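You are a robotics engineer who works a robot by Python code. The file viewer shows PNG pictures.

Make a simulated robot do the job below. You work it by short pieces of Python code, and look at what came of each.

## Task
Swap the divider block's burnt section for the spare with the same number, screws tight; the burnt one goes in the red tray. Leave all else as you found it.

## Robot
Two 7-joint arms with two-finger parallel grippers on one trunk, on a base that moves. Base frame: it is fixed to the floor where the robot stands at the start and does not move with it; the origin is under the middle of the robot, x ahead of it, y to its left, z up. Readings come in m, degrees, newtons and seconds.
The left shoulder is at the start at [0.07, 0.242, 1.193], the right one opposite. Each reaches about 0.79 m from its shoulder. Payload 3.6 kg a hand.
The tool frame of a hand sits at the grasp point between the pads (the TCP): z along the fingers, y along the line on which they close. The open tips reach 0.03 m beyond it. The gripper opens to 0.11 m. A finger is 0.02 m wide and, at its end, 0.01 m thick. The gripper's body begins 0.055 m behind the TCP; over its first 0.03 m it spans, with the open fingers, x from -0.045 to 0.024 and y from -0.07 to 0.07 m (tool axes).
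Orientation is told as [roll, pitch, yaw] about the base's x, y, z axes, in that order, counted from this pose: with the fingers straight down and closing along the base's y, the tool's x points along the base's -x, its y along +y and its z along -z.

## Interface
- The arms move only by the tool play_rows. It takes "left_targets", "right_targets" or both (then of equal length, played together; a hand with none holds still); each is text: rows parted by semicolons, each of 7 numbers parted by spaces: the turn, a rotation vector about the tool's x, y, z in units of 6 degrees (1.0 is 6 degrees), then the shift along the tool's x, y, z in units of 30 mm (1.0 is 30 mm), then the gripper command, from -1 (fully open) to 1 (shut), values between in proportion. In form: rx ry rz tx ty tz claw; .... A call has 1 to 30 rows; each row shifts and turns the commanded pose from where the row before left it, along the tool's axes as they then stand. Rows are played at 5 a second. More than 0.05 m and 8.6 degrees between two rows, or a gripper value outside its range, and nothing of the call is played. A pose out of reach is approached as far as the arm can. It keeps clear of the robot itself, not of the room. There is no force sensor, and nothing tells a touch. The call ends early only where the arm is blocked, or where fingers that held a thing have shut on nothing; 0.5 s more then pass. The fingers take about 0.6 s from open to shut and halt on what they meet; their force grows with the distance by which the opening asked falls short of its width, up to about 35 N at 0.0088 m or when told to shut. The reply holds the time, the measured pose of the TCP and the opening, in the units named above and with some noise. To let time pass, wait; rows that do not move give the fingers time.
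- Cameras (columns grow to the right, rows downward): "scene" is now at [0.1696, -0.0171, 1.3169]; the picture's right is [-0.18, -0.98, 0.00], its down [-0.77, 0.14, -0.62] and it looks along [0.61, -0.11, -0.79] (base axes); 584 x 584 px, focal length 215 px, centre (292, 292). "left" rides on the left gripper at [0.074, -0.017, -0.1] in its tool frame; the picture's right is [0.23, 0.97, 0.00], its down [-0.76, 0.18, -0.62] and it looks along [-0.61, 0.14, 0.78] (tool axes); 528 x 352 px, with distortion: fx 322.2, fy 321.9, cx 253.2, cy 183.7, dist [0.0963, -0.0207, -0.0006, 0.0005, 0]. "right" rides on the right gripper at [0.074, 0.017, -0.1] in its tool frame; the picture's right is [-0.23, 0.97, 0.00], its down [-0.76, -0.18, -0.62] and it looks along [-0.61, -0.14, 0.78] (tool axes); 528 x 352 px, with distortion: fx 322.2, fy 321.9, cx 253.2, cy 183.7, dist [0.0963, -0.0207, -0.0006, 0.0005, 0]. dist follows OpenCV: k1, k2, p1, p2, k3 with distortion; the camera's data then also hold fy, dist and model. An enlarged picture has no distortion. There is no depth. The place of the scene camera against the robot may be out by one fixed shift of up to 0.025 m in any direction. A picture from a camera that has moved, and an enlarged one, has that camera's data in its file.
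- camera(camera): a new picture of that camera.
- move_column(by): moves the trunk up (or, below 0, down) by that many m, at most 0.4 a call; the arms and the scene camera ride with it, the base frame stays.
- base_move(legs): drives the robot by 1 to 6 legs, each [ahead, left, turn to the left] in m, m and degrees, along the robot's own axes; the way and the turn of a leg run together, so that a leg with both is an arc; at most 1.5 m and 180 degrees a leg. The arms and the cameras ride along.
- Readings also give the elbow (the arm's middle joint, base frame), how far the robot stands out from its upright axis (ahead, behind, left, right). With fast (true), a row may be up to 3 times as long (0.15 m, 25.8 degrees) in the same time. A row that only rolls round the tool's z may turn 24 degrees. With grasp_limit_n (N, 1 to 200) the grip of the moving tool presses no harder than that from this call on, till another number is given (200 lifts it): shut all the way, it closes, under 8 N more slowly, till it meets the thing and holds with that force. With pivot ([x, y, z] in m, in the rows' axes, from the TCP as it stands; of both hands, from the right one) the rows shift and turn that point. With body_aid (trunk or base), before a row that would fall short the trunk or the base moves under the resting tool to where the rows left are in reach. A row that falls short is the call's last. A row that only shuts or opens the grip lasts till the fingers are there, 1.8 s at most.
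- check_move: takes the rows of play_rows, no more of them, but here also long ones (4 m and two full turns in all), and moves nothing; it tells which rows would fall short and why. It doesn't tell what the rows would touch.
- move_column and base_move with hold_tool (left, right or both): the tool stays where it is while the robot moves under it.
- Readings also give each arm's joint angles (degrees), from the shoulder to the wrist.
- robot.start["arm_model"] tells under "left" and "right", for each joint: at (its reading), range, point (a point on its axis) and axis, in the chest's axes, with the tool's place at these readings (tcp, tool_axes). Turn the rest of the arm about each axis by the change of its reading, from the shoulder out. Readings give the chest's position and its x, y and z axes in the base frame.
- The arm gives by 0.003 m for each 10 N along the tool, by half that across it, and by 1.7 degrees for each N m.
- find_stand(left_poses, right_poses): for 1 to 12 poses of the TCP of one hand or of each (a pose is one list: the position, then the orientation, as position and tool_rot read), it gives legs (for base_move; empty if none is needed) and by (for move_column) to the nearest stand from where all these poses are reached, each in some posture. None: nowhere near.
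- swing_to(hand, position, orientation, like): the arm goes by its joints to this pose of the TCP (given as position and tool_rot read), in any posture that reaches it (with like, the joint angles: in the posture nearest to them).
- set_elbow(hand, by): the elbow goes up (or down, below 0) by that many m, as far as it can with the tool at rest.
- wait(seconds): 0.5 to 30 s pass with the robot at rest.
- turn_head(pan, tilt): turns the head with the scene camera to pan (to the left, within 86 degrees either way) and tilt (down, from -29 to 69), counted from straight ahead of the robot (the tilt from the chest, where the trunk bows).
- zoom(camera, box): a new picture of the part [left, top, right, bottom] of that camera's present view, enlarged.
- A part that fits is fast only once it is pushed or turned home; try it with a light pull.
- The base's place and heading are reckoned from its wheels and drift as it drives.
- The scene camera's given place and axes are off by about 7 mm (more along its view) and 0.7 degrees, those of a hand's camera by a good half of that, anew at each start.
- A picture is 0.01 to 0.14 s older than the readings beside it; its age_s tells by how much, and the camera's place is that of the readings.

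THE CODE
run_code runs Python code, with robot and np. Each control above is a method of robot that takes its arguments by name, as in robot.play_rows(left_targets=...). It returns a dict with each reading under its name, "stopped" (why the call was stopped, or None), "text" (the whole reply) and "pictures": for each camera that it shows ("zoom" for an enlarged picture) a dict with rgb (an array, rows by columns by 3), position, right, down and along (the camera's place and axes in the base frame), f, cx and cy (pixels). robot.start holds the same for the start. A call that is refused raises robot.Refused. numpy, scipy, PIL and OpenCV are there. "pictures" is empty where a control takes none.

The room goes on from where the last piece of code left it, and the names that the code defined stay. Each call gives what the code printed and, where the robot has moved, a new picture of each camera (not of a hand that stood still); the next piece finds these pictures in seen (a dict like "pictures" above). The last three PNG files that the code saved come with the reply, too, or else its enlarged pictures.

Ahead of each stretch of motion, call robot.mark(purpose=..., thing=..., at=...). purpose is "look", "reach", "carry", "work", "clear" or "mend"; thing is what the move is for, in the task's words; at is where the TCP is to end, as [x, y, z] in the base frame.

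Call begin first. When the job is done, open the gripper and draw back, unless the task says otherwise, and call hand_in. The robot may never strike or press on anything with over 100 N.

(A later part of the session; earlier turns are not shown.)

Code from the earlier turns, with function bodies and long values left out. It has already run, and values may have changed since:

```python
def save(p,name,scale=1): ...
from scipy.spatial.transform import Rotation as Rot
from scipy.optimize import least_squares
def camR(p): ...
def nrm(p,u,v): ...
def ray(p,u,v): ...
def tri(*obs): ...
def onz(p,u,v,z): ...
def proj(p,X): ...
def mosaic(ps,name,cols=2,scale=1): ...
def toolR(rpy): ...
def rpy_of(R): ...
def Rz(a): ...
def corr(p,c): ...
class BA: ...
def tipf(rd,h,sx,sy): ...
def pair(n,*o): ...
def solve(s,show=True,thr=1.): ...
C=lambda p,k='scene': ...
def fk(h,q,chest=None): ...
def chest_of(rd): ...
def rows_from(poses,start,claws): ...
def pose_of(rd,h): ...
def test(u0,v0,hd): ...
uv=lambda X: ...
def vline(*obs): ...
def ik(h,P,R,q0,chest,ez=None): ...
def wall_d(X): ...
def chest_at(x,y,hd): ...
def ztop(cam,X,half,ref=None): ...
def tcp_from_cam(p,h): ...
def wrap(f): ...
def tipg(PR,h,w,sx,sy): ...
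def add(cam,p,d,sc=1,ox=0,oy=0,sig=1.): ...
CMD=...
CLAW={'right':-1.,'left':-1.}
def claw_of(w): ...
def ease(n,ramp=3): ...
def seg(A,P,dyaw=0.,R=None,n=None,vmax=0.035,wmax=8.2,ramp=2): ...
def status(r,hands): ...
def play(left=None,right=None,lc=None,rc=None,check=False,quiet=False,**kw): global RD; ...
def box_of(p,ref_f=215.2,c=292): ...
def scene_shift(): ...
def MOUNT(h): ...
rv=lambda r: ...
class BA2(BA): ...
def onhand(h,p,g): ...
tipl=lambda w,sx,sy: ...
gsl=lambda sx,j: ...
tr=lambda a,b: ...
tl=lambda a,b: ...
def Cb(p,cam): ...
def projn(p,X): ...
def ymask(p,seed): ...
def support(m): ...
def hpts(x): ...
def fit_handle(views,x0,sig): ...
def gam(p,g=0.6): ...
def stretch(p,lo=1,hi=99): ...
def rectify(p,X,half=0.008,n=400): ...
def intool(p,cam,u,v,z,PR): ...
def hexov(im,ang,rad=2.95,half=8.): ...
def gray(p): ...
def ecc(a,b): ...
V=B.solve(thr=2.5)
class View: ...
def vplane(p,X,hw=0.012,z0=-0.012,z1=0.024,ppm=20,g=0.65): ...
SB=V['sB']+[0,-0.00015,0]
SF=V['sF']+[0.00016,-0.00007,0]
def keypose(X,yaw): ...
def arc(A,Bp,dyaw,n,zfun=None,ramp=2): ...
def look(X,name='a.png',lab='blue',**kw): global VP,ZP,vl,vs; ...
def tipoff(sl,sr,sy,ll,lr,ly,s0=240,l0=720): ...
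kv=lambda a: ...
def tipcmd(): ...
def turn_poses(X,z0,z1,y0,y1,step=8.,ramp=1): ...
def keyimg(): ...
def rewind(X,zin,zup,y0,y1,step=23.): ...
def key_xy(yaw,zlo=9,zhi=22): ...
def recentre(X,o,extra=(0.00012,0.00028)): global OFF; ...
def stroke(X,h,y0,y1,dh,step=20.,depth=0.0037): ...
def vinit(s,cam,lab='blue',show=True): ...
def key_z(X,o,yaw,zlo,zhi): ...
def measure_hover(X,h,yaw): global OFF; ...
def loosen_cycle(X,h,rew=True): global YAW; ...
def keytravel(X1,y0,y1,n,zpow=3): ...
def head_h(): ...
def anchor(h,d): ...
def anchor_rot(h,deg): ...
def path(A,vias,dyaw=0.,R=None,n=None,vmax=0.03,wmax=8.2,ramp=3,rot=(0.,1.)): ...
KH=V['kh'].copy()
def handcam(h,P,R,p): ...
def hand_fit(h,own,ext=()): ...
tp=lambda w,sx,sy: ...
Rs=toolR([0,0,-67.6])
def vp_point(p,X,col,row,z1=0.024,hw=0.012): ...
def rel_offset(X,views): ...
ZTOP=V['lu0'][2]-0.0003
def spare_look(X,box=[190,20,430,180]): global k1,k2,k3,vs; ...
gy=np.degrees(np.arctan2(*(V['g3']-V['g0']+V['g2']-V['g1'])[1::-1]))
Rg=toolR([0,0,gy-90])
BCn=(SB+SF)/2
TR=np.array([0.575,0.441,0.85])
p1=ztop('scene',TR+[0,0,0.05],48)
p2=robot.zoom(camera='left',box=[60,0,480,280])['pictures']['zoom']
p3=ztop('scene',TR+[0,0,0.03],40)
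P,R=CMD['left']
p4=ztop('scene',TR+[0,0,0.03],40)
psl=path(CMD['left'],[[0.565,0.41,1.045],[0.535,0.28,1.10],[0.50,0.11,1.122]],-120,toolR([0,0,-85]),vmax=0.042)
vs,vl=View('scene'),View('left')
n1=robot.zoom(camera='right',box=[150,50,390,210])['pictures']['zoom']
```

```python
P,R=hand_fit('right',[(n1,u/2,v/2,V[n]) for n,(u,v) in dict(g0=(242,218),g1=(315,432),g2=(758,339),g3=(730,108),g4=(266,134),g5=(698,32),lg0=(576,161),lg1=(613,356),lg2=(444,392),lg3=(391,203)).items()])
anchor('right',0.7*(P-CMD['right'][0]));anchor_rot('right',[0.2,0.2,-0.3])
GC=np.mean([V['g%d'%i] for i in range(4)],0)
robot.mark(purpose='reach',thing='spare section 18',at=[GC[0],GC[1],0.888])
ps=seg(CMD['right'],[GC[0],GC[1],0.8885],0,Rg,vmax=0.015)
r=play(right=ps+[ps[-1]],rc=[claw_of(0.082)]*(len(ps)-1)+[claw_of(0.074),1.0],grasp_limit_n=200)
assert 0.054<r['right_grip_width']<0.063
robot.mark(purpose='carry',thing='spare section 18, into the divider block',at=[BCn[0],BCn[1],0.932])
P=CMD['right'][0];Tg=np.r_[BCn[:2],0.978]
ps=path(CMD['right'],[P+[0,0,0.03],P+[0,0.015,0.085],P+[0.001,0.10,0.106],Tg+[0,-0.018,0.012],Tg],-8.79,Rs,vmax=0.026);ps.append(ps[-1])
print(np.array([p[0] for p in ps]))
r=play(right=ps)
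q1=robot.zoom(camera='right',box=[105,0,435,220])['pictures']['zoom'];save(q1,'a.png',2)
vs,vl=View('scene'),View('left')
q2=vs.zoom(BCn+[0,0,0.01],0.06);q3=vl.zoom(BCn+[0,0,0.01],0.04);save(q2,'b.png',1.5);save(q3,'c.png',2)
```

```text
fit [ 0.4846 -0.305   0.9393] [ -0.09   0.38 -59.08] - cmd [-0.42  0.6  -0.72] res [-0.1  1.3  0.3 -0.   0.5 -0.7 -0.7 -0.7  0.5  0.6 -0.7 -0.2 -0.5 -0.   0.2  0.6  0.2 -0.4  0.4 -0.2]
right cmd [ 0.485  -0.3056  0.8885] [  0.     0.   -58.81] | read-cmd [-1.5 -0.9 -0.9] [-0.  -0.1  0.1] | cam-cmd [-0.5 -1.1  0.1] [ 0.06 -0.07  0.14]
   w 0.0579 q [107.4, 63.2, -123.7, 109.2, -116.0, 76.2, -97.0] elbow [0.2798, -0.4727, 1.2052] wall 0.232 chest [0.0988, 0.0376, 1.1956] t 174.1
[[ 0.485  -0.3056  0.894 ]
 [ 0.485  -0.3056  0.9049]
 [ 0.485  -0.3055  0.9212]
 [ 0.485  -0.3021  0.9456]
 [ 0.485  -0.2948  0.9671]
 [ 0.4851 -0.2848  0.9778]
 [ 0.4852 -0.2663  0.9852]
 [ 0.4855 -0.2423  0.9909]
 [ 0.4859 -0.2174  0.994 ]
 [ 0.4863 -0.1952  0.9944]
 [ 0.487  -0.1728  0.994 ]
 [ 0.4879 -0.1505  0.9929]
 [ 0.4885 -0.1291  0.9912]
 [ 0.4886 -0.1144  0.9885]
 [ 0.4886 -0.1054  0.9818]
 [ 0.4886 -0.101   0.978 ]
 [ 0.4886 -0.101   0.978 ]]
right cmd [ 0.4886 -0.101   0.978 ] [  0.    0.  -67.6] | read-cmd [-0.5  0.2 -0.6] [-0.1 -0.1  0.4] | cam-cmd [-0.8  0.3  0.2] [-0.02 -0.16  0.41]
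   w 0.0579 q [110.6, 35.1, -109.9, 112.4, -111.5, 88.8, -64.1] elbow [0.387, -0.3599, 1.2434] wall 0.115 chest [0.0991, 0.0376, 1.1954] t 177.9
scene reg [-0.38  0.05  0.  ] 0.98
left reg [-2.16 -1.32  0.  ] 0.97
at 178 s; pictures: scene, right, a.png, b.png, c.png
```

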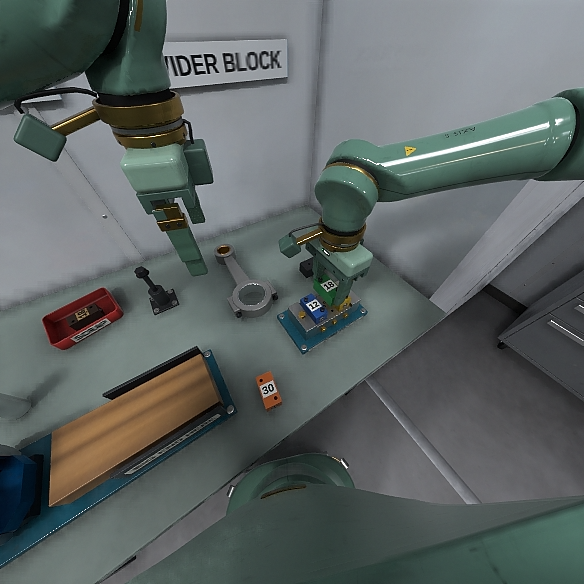

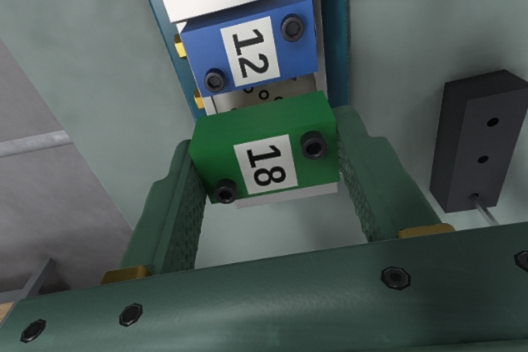

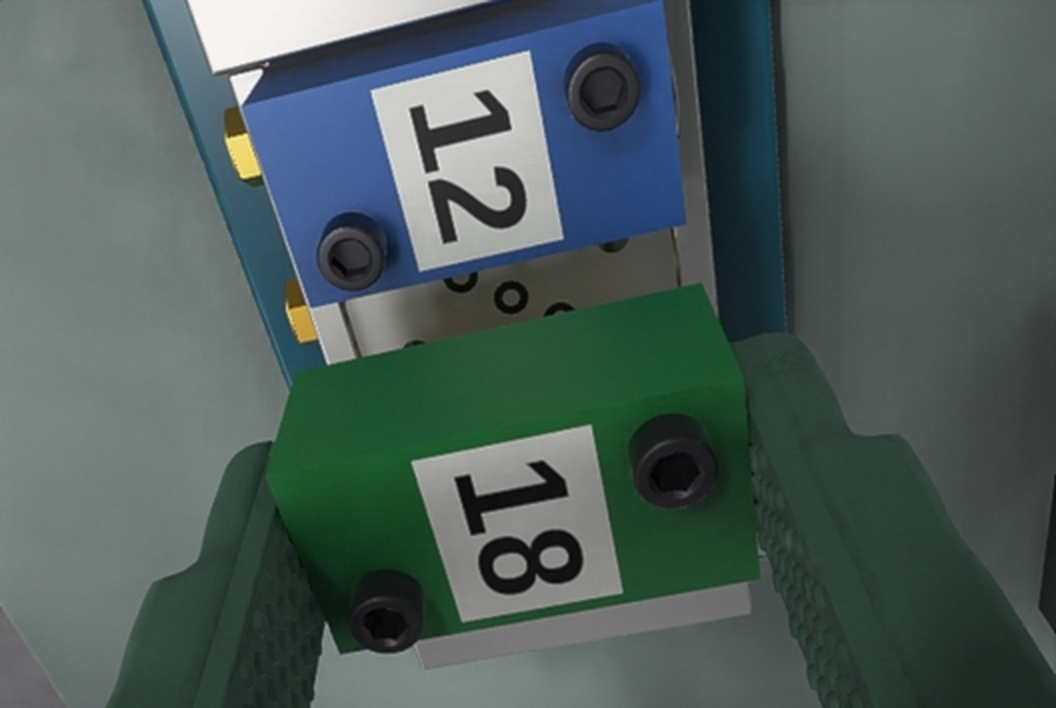

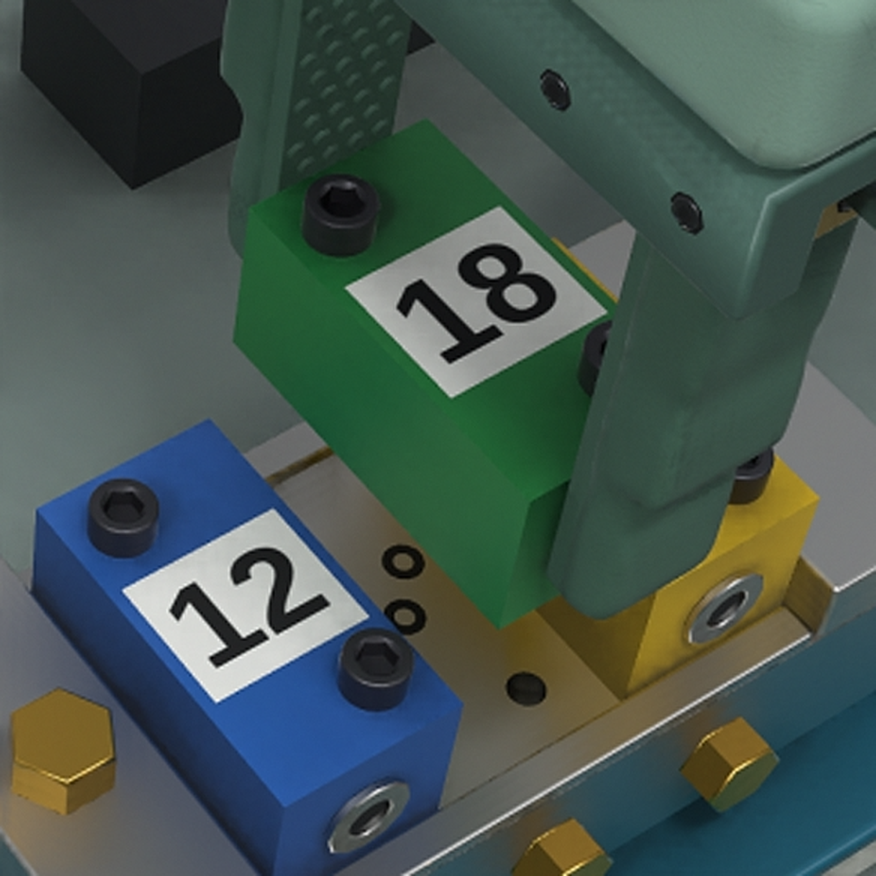

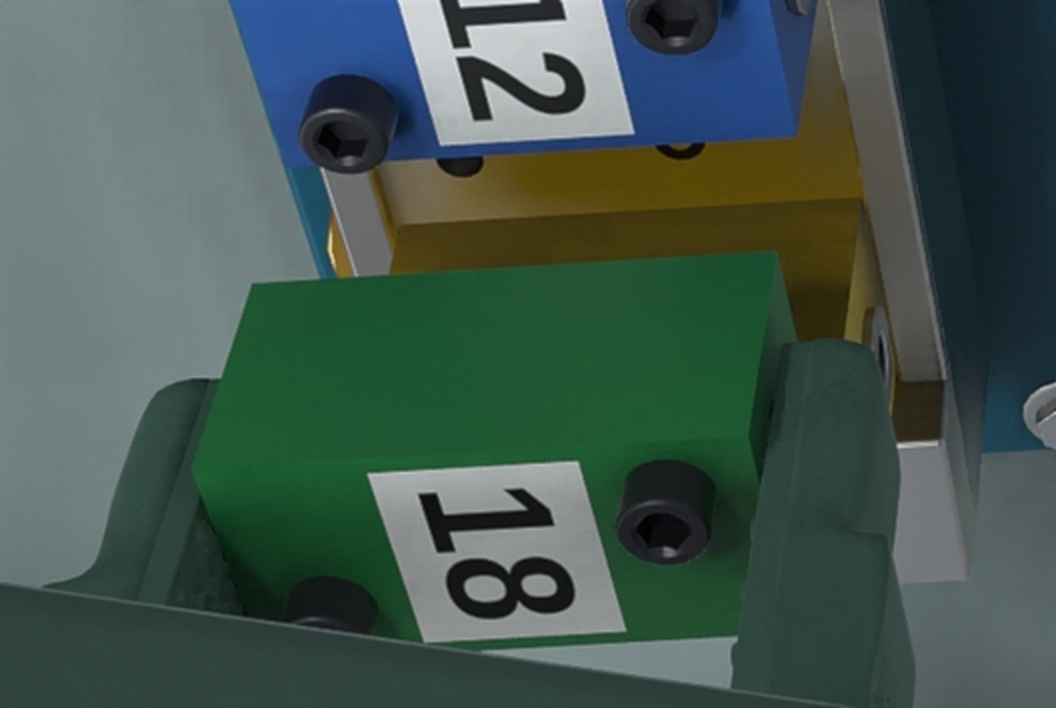

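```python
Rgs=Rz(gy);MOD={n:Rgs.T@(V[n]-GC) for n in ['g0','g1','g2','g3','g4','g5','lg0','lg1','lg2','lg3']};print({n:(m*1000).round(1) for n,m in MOD.items()})
by=np.degrees(np.arctan2(*(V['uF']-V['yF']+V['uB']-V['yB'])[1::-1]))-90;print('block yaw',by,np.degrees(np.arctan2(*(V['bBL']-V['bBR']+V['bFL']-V['bFR'])[1::-1]))-90)
SEAT=np.r_[BCn[:2],ZTOP]
def sec_fit(obs):
    def f(x):
        R=Rot.from_rotvec(x[3:],degrees=True).as_matrix()@Rz(22.3)
        return np.concatenate([(projn(p,SEAT+x[:3]/1000+R@MOD[n])[0]-[u,v])/max(1,p['f']/1200) for p,u,v,n in obs])
    o=least_squares(f,np.r_[0,0,20,0,0,0.]);print('section u,v,z',uv(o.x[:3]).round(2),'rot u,v,z',uv(o.x[3:]).round(2),'rms',np.sqrt(np.mean(o.fun**2)).round(2));return o.x
mk=lambda p,s,d:[(p,u/s,v/s,n) for n,(u,v) in d.items()]
P,R=hand_fit('right',[(q1,u/2,v/2,V[n]) for n,(u,v) in dict(lu0=(529,51),lu1=(564,239),lu2=(420,272),lu3=(371,91),uF=(350,257),uB=(602,93)).items()],[(q2,554/1.5,89/1.5,[0.0236,-0.0252,-0.0647]),(q2,685/1.5,212/1.5,[0.0236,-0.0459,-0.0647])])
oR=mk(handcam('right',P,R,q1),2,dict(g0=(267,478),g1=(340,655),g2=(759,579),g3=(742,385),g4=(295,373),g5=(701,283),lg0=(591,425),lg1=(623,594),lg2=(462,622),lg3=(412,461)))
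oS=mk(q2,1.5,dict(g0=(527,501),g2=(427,120),g3=(248,207),g4=(499,629),g5=(233,341),lg0=(345,287),lg1=(501,207),lg2=(607,312),lg3=(451,397)))
oL=mk(q3,2,dict(g0=(195,469),g3=(749,437),g4=(251,284),g5=(776,252),lg0=(579,461),lg1=(626,630),lg2=(425,642),lg3=(368,473)))
sec_fit(oR);sec_fit(oS+oL);x=sec_fit(oR+oS+oL)
```

```text
{'g0': array([-28.8,  15. ,   0. ]), 'g1': array([-28.9, -15. ,  -0. ]), 'g2': array([ 28.9, -14.9,   0. ]), 'g3': array([28.8, 14.9, -0. ]), 'g4': array([-28.7,  15. , -27.9]), 'g5': array([ 28.8,  14.8, -27.8]), 'lg0': array([10.9, 12.9,  0.3]), 'lg1': array([ 10.8, -13.2,   0.3]), 'lg2': array([-11.1, -12.9,   0.2]), 'lg3': array([-10.9,  13. ,   0.3])}
block yaw 22.20571467917972 22.286386696411753
fit [ 0.4879 -0.1016  0.9777] [  0.16  -0.08 -67.19] - cmd [-0.65 -0.55 -0.3 ] res [ 0.6  0.7 -0.7 -0.2 -0.8 -0.1  0.1  0.   0.5  0.7  0.6 -1.1 -0.3 -0.1 -0.  -0.1]
section u,v,z [-0.76 -0.19 45.04] rot u,v,z [0.57 0.17 0.03] rms 0.72
section u,v,z [-0.73  0.   44.68] rot u,v,z [0.08 0.34 0.15] rms 0.37
section u,v,z [-0.75 -0.18 44.71] rot u,v,z [0.24 0.29 0.07] rms 0.68
at 178 s; pictures: none, as the robot has not moved
```

```python
P,R=CMD['right'];R2=Rot.from_rotvec(-0.7*x[3:],degrees=True).as_matrix()@R
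Tg=P-np.r_[0.7*x[:2],x[2]-6]/1000
ps=[(np.r_[(P+(Tg-P)*min(1,3*s))[:2],(P+(Tg-P)*s)[2]],R2) for s in ease(7,2)]
r=play(right=ps)
def seat_look():
    global q1,q2,q3,vs,vl
    q1=robot.zoom(camera='right',box=[105,30,435,250])['pictures']['zoom'];save(q1,'a.png',2)
    vs,vl=View('scene'),View('left')
    q2=vs.zoom(BCn+[0,0,-0.012],0.05);q3=vl.zoom(BCn+[0,0,-0.005],0.032);save(q2,'b.png',1.5);save(q3,'c.png',2)
seat_look()
```

```text
right cmd [ 0.489  -0.1007  0.9393] [  0.2   -0.17 -67.65] | read-cmd [-0.6  1.2  0.2] [-0.1 -0.1  0.1] | cam-cmd [-0.4 -0.2  0.8] [-0.16 -0.12  0.19]
   w 0.0579 q [106.0, 34.2, -111.7, 111.2, -115.1, 85.1, -61.3] elbow [0.3923, -0.3545, 1.2213] wall 0.111 chest [0.0992, 0.0376, 1.1954] t 179.6
scene reg [-0.46  0.08  0.  ] 0.98
left reg [-2.18 -1.26  0.  ] 0.98
at 180 s; pictures: scene, right, a.png, b.png, c.png
```

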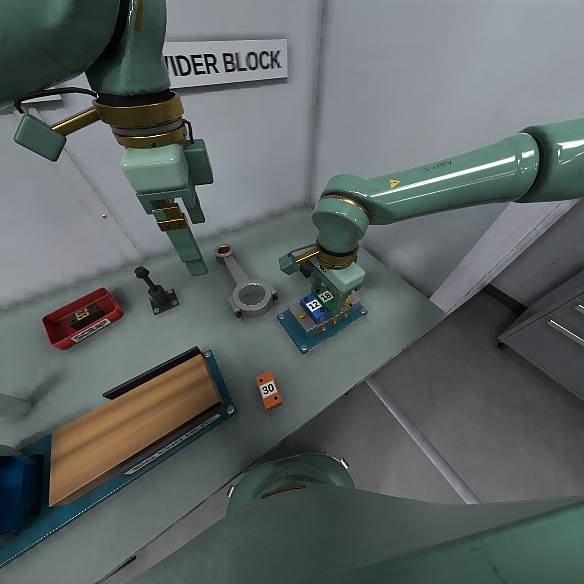

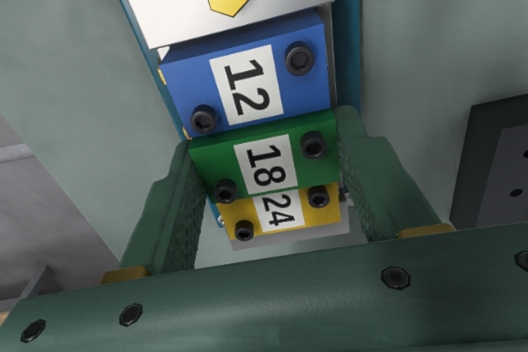

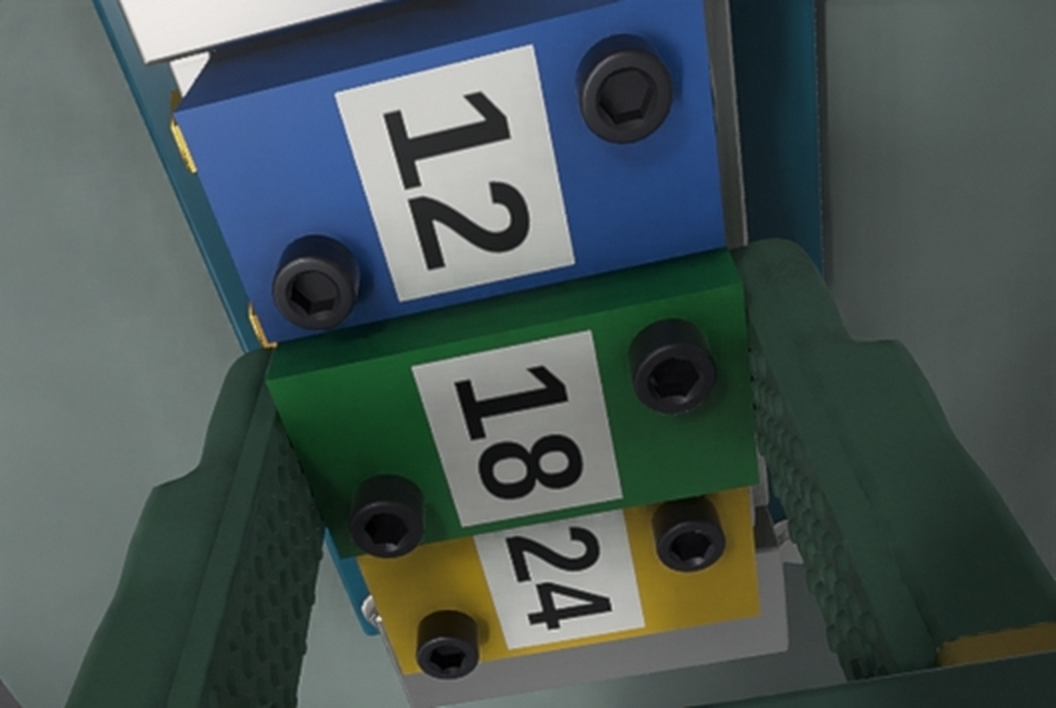

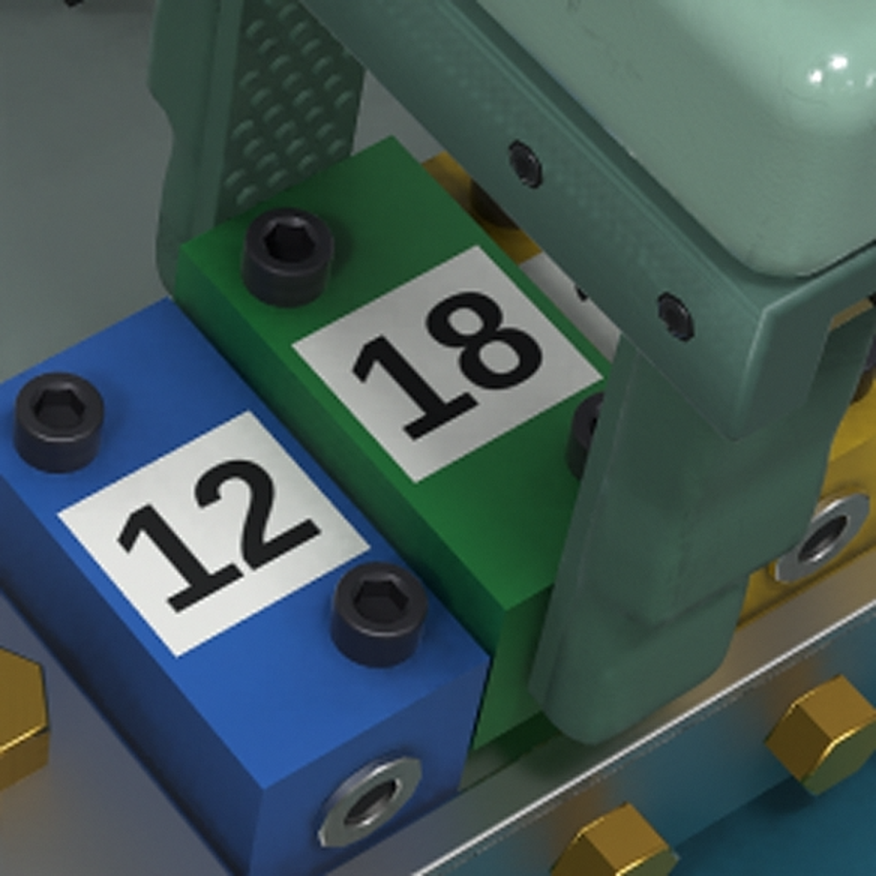

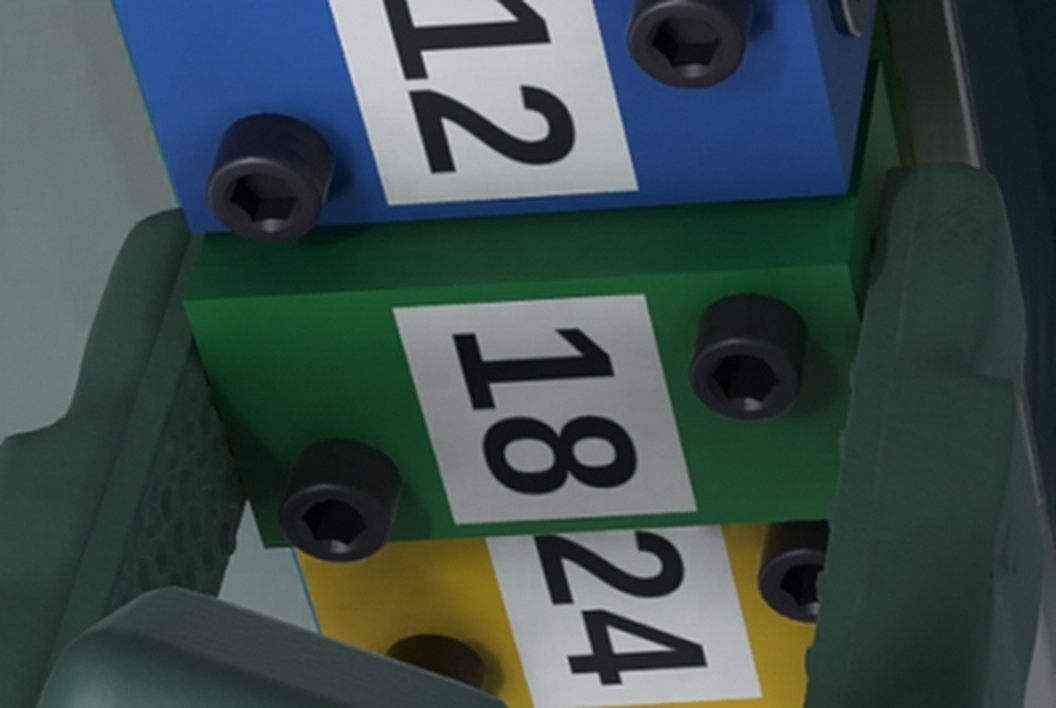

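```python
P,R=hand_fit('right',[(q1,u/2,v/2,V[n]) for n,(u,v) in dict(lu0=(533,44),lu1=(575,263),lu2=(399,302),lu3=(335,94),uF=(312,291),uB=(624,97),yB=(691,546),yF=(447,657),ly1=(644,627),ly2=(507,649)).items()],[(q2,524/1.5,164/1.5,[0.0236,-0.0252,-0.0647]),(q2,674/1.5,316/1.5,[0.0236,-0.0459,-0.0647])])
oR=mk(handcam('right',P,R,q1),2,dict(g0=(267,383),g1=(340,560),g2=(759,484),g3=(742,290),lg0=(591,330),lg1=(623,498),lg2=(462,527),lg3=(412,366)))
oS=mk(q2,1.5,dict(g0=(502,608),g2=(391,136),g3=(180,244),lg0=(292,345),lg1=(479,246),lg2=(602,376),lg3=(415,481)))
oL=mk(q3,2,dict(g0=(186,300),g3=(848,262),g1=(264,548),lg0=(644,293),lg1=(696,511),lg2=(455,524),lg3=(392,308)))
sec_fit(oR);sec_fit(oS+oL);x=sec_fit(oR+oS+oL)
assert np.linalg.norm(x[:2])<1.5 and 4<x[2]<8
P,R=CMD['right'];R2=Rot.from_rotvec(-0.5*x[3:],degrees=True).as_matrix()@R
Tg=P-np.r_[0.8*x[:2],x[2]+0.8]/1000
ps=[(np.r_[Tg[:2],(P+(Tg-P)*s)[2]],R2) for s in (0.15,0.35,0.55,0.75,0.9,1.)]
r=play(right=ps);seat_look()
```

```text
fit [ 0.4889 -0.1006  0.9398] [  0.2   -0.25 -67.45] - cmd [-0.16  0.08  0.53] res [ 0.2  0.8 -0.6  0.1 -0.8 -0.1 -0.4 -0.6  0.6  0.7  1.  -0.9 -0.8 -0.9 -0.3 -0.5  0.1  0.1 -0.2 -1.1 -0.6  0.9 -0.6  0.9]
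section u,v,z [0.49 0.51 7.37] rot u,v,z [ 0.42  0.01 -0.28] rms 0.78
section u,v,z [0.51 0.8  7.77] rot u,v,z [-0.36  0.21 -0.19] rms 0.28
section u,v,z [0.52 0.71 7.65] rot u,v,z [ 0.08  0.09 -0.23] rms 0.57
right cmd [ 0.4889 -0.1014  0.9308] [  0.25  -0.21 -67.53] | read-cmd [-0.2  0.6  1.5] [ 0. -0.  0.] | cam-cmd [-1.1  0.3  1.9] [-0.09 -0.06 -0.04]
   w 0.0579 q [105.2, 34.2, -112.0, 111.0, -115.6, 84.4, -61.1] elbow [0.3905, -0.3581, 1.2179] wall 0.112 chest [0.0989, 0.0376, 1.1955] t 180.9
scene reg [-0.47  0.17  0.  ] 0.99
left reg [-2.04 -1.17  0.  ] 0.99
at 181 s; pictures: scene, right, a.png, b.png, c.png
```

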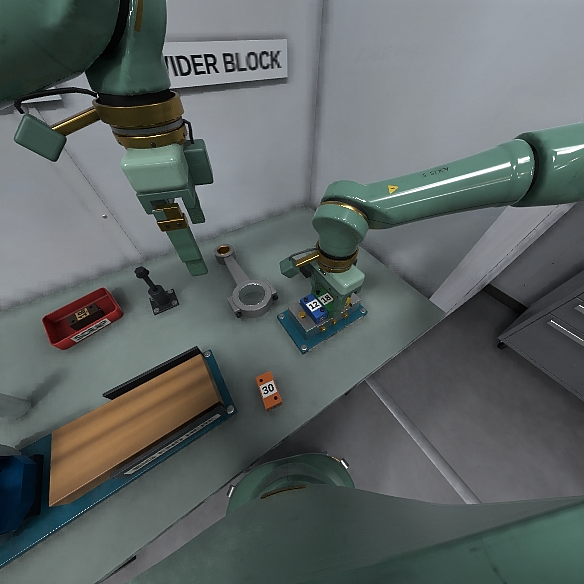

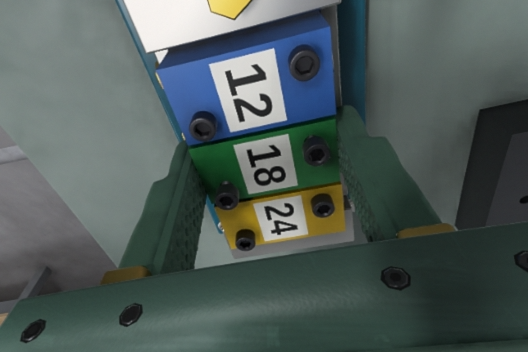

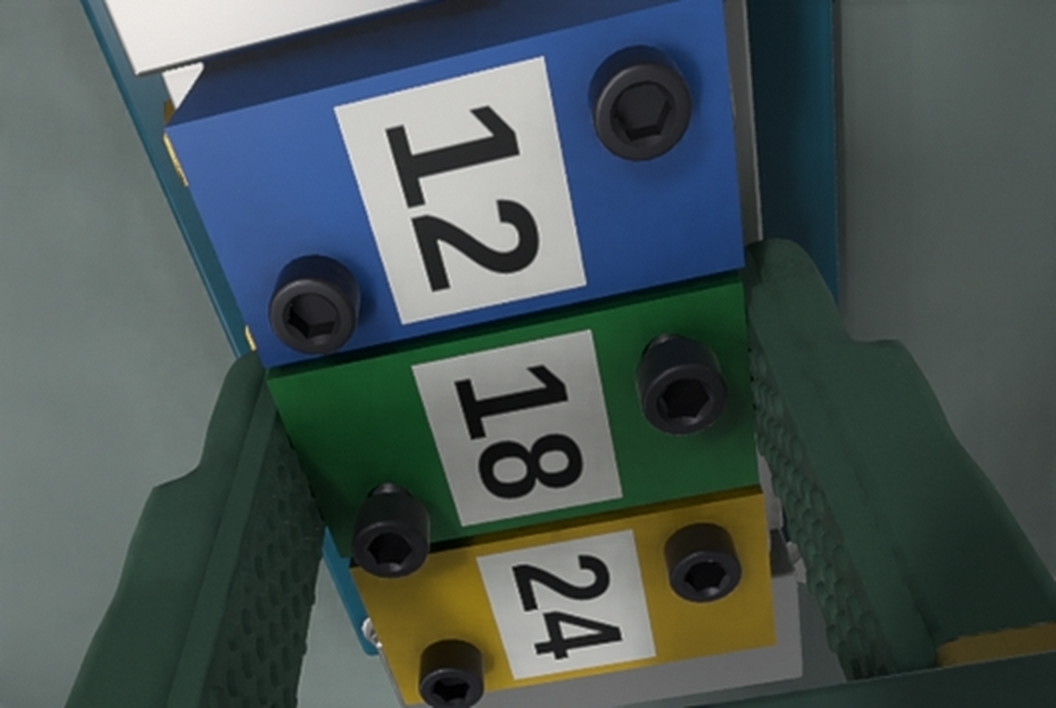

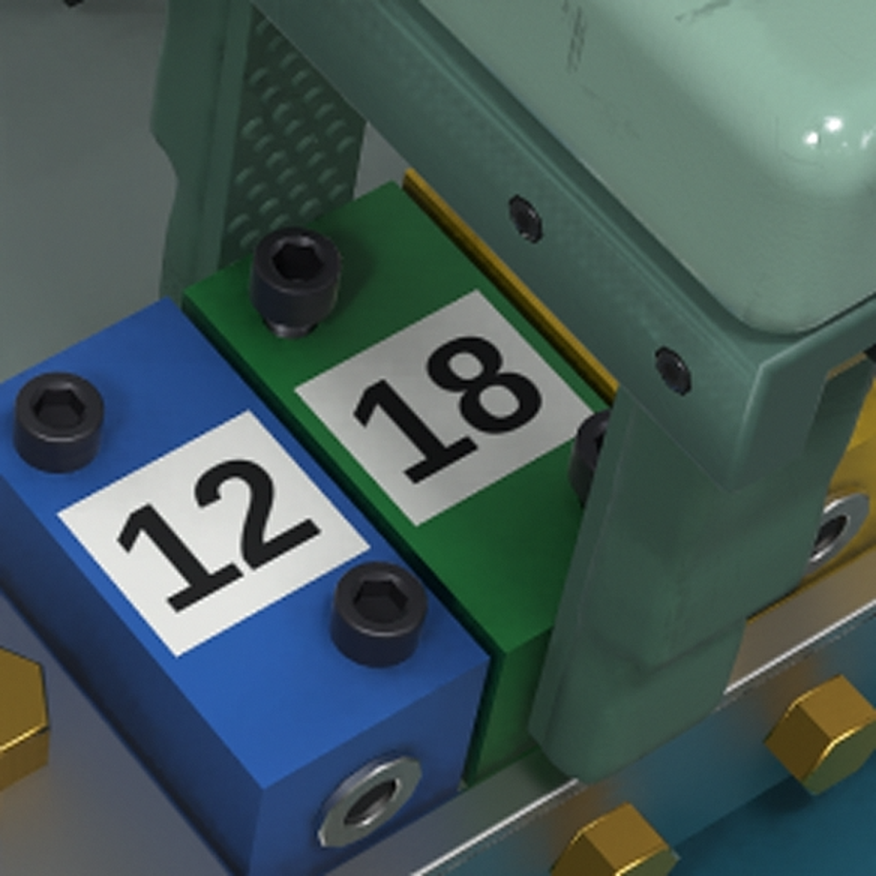

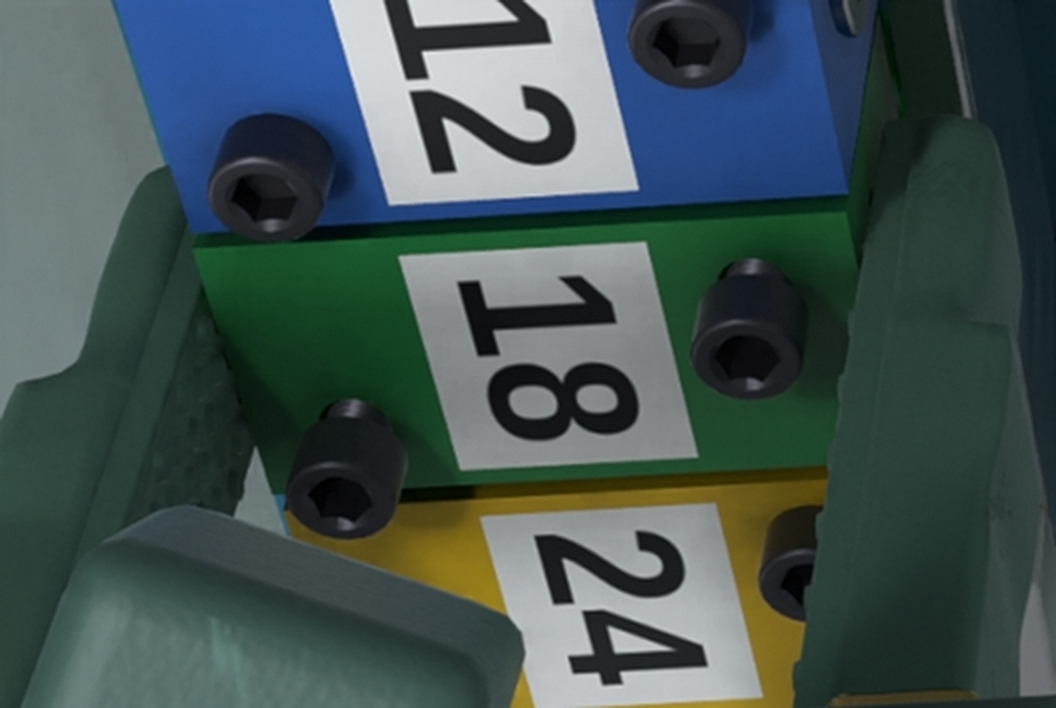

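```python
oS=mk(q2,1.5,dict(g0=(501,652),g2=(393,181),g3=(184,289),lg0=(295,390),lg1=(479,290),lg3=(416,525)))
oL=mk(q3,2,dict(g0=(194,249),g3=(846,210),g1=(273,495),lg0=(646,241),lg1=(698,457),lg2=(461,471),lg3=(398,256)))
x=sec_fit(oS+oL)
print(uv(tri((q2,297/1.5,259/1.5),(q3,747/2,359/2))[0]-SB)*1000, uv(onz(q3,344/2,501/2,SF[2]+0.004)-SF)*1000)
```

```text
section u,v,z [-0.48  0.25  0.31] rot u,v,z [-0.38  0.16 -0.12] rms 0.34
[-0.0383  0.0465  4.365 ] [ 0.1006 -0.3996  4.    ]
at 181 s; pictures: none, as the robot has not moved
```

```python
anchor('right',[-0.0004,0.0003,0.001])
P,R=CMD['right']
robot.mark(purpose='clear',thing='spare section 18',at=list(P+[0,0,0.05]))
r=play(right=[(P+[0,0,d],R) for d in (0,0.005,0.018,0.038,0.06)],rc=claw_of(0.078))
robot.mark(purpose='reach',thing='hex key',at=[KH[0],KH[1],0.97])
P=CMD['right'][0];Tg=np.r_[KH[:2],1.022]
ps=path(CMD['right'],[P+[0.02,-0.007,0.026],P+[0.09,-0.032,0.042],Tg],30,toolR([0,0,-37.6]))
r=play(right=ps,rc=list(np.linspace(CLAW['right'],claw_of(0.05),len(ps))))
vs,vl=View('scene'),View('left')
s1=robot.zoom(camera='right',box=[120,0,420,200])['pictures']['zoom'];save(s1,'a.png',2)
s2=vs.zoom(KH+[0,0,0.11],0.115);save(s2,'b.png',1.5)
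s3=vs.zoom(BCn+[0,0,-0.012],0.05);s4=vl.zoom(BCn+[0,0,-0.005],0.032);mosaic([s3,s4],'c.png')
```

```text
right cmd [ 0.4885 -0.1011  0.9918] [  0.25  -0.21 -67.53] | read-cmd [-2.2  0.8 -2. ] [-0.1 -0.3  0.1] | cam-cmd [-2.1  0.4 -1.9] [-0.04 -0.21  0.21]
   w 0.0781 q [112.0, 35.4, -109.2, 113.1, -110.9, 90.0, -64.1] elbow [0.3831, -0.3633, 1.2507] wall 0.117 chest [0.0988, 0.0377, 1.1954] t 182.6
right cmd [ 0.6655 -0.1636  1.022 ] [  0.    0.  -37.6] | read-cmd [ 0.2  2.1 -1.1] [-0.  -0.2  0.1] | cam-cmd [-0.5  2.   0.3] [-0.04 -0.26  0.09]
   w 0.0498 q [111.4, 22.5, -113.6, 61.0, -99.4, 96.1, -137.5] elbow [0.412, -0.2987, 1.2506] wall 0.126 chest [0.099, 0.0377, 1.1954] t 185.2
scene reg [-0.5   0.04  0.  ] 0.99
left reg [-2.22 -1.33  0.  ] 0.99
at 185 s; pictures: scene, right, a.png, b.png, c.png
```

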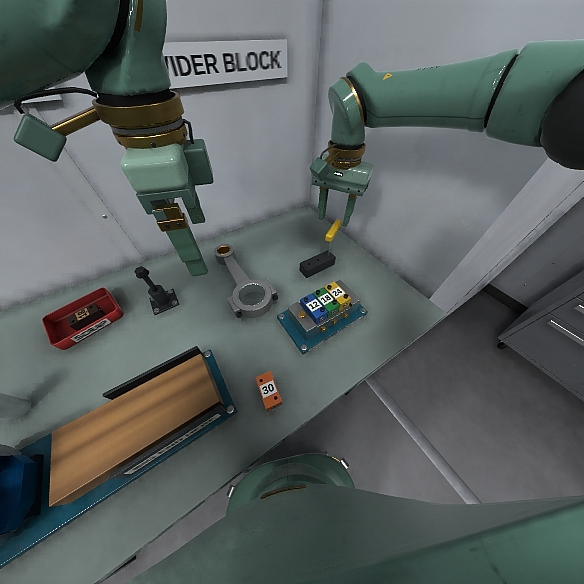

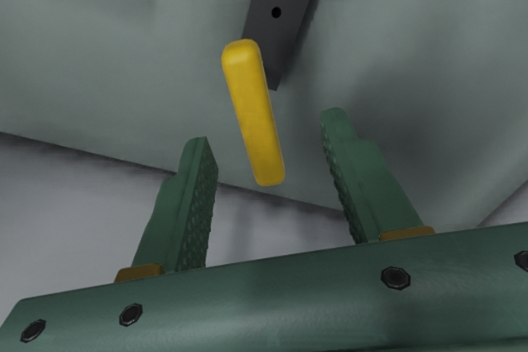

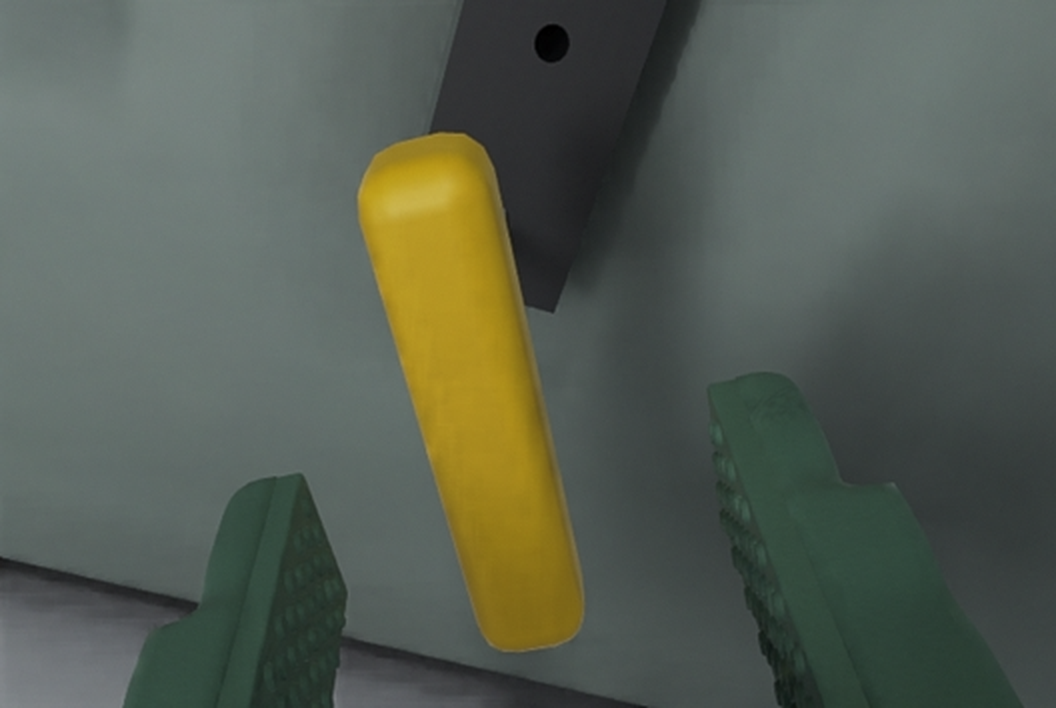

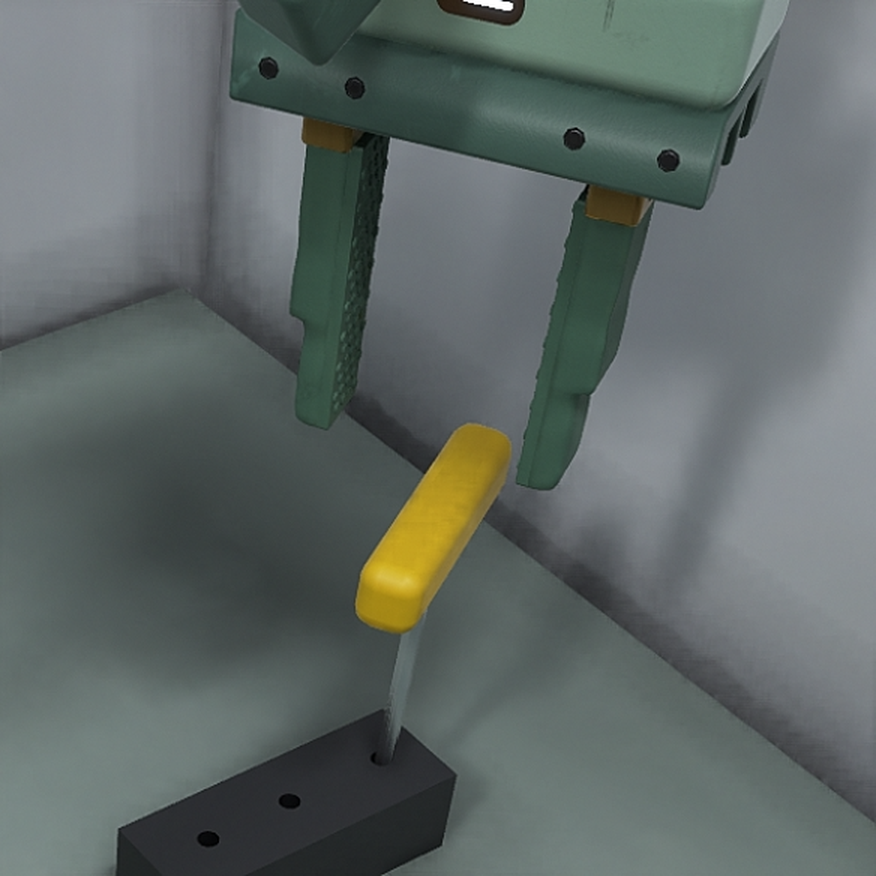

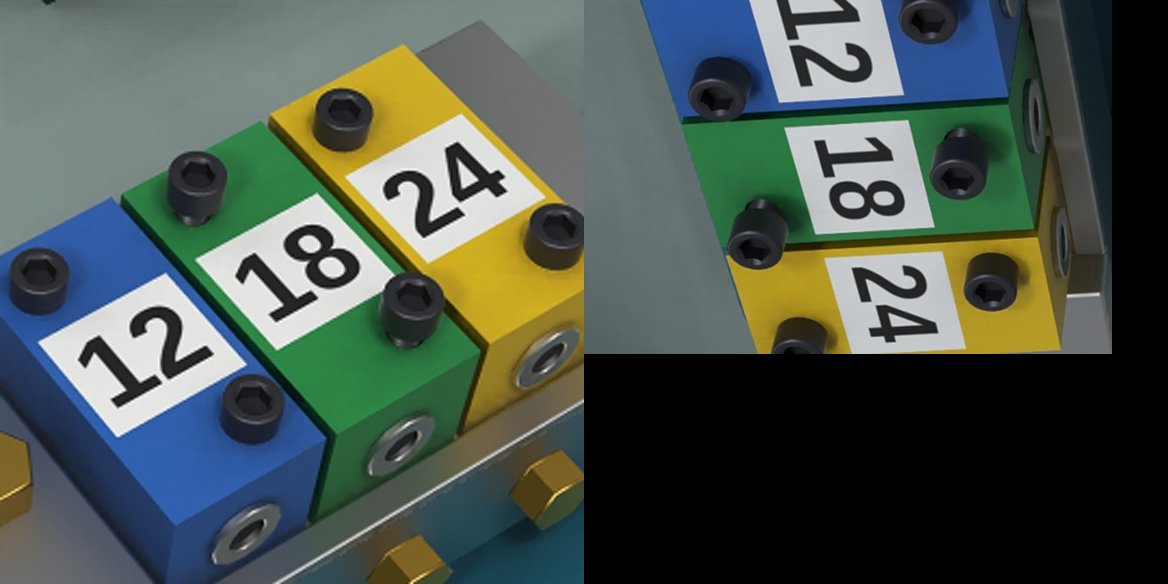

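```python
gsp=lambda sx,j:[sx*0.0236,np.sign(j)*(0.0252 if abs(j)==1 else 0.0459),-0.0647]
P,R=hand_fit('right',[(s1,552/2,43/2,V['mh']),(s1,554/2,314/2,V['rBR'])],[(s2,u/1.5,v/1.5,gsp(1,j)) for j,(u,v) in {2:(268,68),1:(354,88),-1:(574,138),-2:(668,160)}.items()]+[(s2,328/1.5,430/1.5,tp(0.0498,1,1)),(s2,516/1.5,484/1.5,tp(0.0498,1,-1))])
x0=np.array([668,-167,965,0,0,-37.6,40.1,8.8,9.7,6.])
s1c=handcam('right',P,R,s1)
H4=fit_handle([s1c,s2],x0,np.array([10,10,10,4,4,5,.2,.2,.3,.3]));print(H4)
RH=Rot.from_euler('xyz',H4[3:6],degrees=True).as_matrix();print(RH[:,2],H4[:3]/1000-RH[:,2]*(H4[2]/1000-KH[2])-KH)
ZP=[v.zoom(KH+[0,0,0.025],0.035) for v in (vs,vl)];VP=[vplane(p,KH,0.012,-0.006,0.06,12) for p in ZP];mosaic([stretch(v) for v in VP],'a.png');print([v['n'] for v in VP])
```

```text
fit [ 0.6641 -0.1618  1.0225] [  0.13  -0.19 -37.5 ] - cmd [-1.38  1.83  0.49] res [ 0.2  0.2  0.3 -0.8 -0.1 -0.1  0.1 -0.  -0.2  0.6  0.1  0.5  0.1 -0.3 -0.7 -0.9]
rms 0.38788426098540585
[ 663.6265 -166.7765  965.5999    2.5683    0.1358  -37.5101   39.9781    8.7947    9.7533    5.845 ]
[-0.0254 -0.037   0.999 ] [0.0003 0.     0.0001]
[array([-0.3917, -0.9201,  0.    ]), array([-0.8807, -0.4736,  0.    ])]
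at 185 s; pictures: a.png
```

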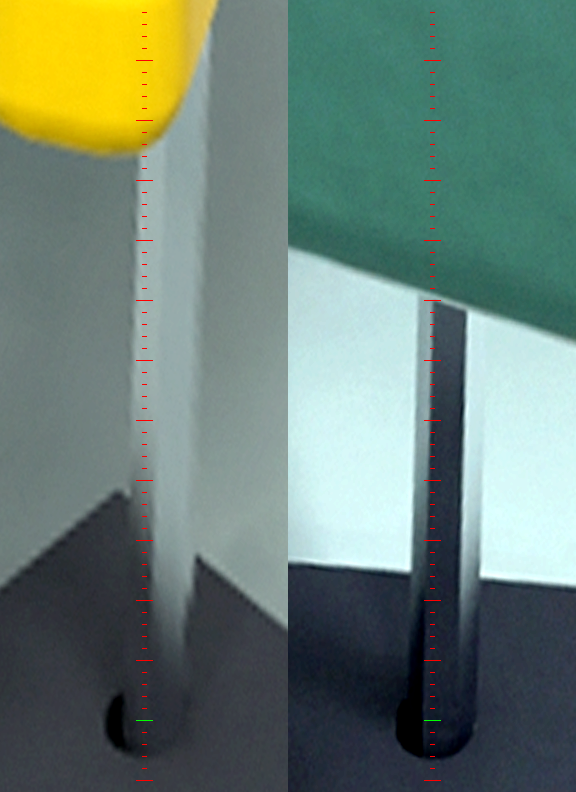

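```python
anchor('right',0.75*(P-CMD['right'][0]));anchor_rot('right',[0,-0.15,0.1])
Rk2=toolR([0,0,-37.5])
r=play(right=seg(CMD['right'],[KH[0]+0.0001,KH[1]-0.0009,0.9695],0,Rk2,vmax=0.016),rc=claw_of(0.04))
d1=robot.zoom(camera='right',box=[90,60,450,300])['pictures']['zoom']
P,R=CMD['right'];H5=fit_handle([handcam('right',P,R,d1)],H4,np.array([10,10,10,.01,2,5,.01,.01,.01,.01]));print(H5)
RH=Rot.from_euler('xyz',H5[3:6],degrees=True).as_matrix();hl=R.T@(H5[:3]/1000-P);print(hl*1000,R.T@RH[:,0],R.T@RH[:,2])
```

```text
right cmd [ 0.6656 -0.1645  0.9695] [  0.    0.  -37.5] | read-cmd [0.9 0.1 0. ] [-0.1 -0.1  0. ] | cam-cmd [1.2 0.4 0.9] [-0.06 -0.1   0.07]
   w 0.0397 q [105.6, 22.5, -113.5, 60.0, -100.2, 90.6, -135.4] elbow [0.4161, -0.2974, 1.2173] wall 0.125 chest [0.099, 0.0377, 1.1954] t 186.7
rms 0.3506199254620716
[ 663.2479 -165.7451  965.0095    2.5682    0.3086  -37.6238   39.9782    8.7944    9.7532    5.8447]
[ 1.148  -2.3885  4.4905] [-1.     -0.0022  0.0054] [-0.0053 -0.0448 -0.999 ]
at 187 s; pictures: scene, right, 638_zoom.png
```

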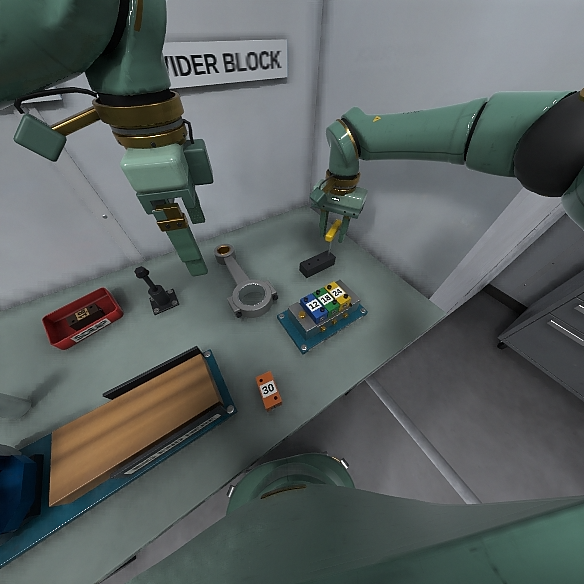

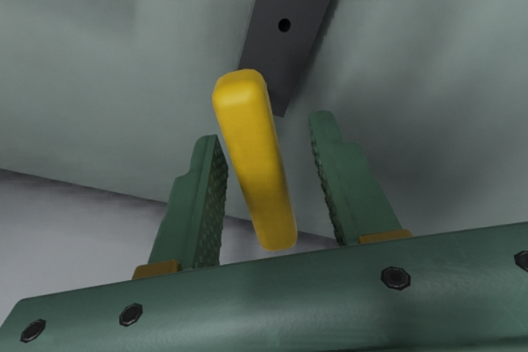

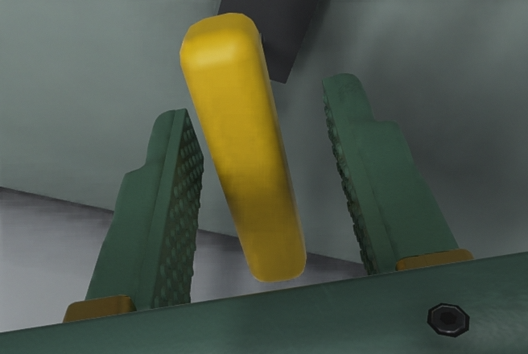

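```python
P,R=CMD['right'];P=P+R@[0.0007,-0.0008,0]
r=play(right=[(P,R),(P,R)],rc=[claw_of(0.028),1.0],grasp_limit_n=200)
assert 0.015<r['right_grip_width']<0.019
robot.mark(purpose='carry',thing='hex key',at=[SB[0],SB[1],1.045])
r=play(right=[(P+[0,0,d],R) for d in (0.003,0.01,0.02,0.033,0.047,0.06)])
vs,vl=View('scene'),View('left')
ims=[];HZ={}
for n,X in (('B',SB),('F',SF)):
    HZ[n]=[v.zoom(X+[0,0,0.004],0.015) for v in (vs,vl)]
    for p in HZ[n]: ims.append(hexov(gam(rectify(p,X+[0,0,0.0041],n=560),0.5),22.4))
mosaic(ims,'a.png',2)
ki=keyimg();save(stretch(ki),'b.png')
```

```text
right cmd [ 0.6646 -0.1648  0.9695] [  0.    0.  -37.5] | read-cmd [ 1.5  0.7 -0.4] [-0.1 -0.1  0. ] | cam-cmd [1.8 0.9 0.5] [-0.07 -0.09  0.1 ]
   w 0.0172 q [105.6, 22.5, -113.5, 60.2, -100.2, 90.5, -135.3] elbow [0.4161, -0.2974, 1.2173] wall 0.125 chest [0.099, 0.0377, 1.1954] t 187.4
right cmd [ 0.6646 -0.1648  1.0295] [  0.    0.  -37.5] | read-cmd [ 0.  -2.2 -0.7] [-0.  -0.2  0. ] | cam-cmd [-0.6 -0.3 -0.2] [-0.02 -0.11 -0.01]
   w 0.0172 q [112.2, 22.8, -113.8, 60.8, -99.2, 97.1, -138.6] elbow [0.4104, -0.2972, 1.2544] wall 0.129 chest [0.0989, 0.0377, 1.1954] t 189.0
scene reg [-0.45  0.03  0.  ] 0.99
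left reg [-2.26 -1.39  0.  ] 0.99
at 189 s; pictures: scene, right, a.png, b.png
```

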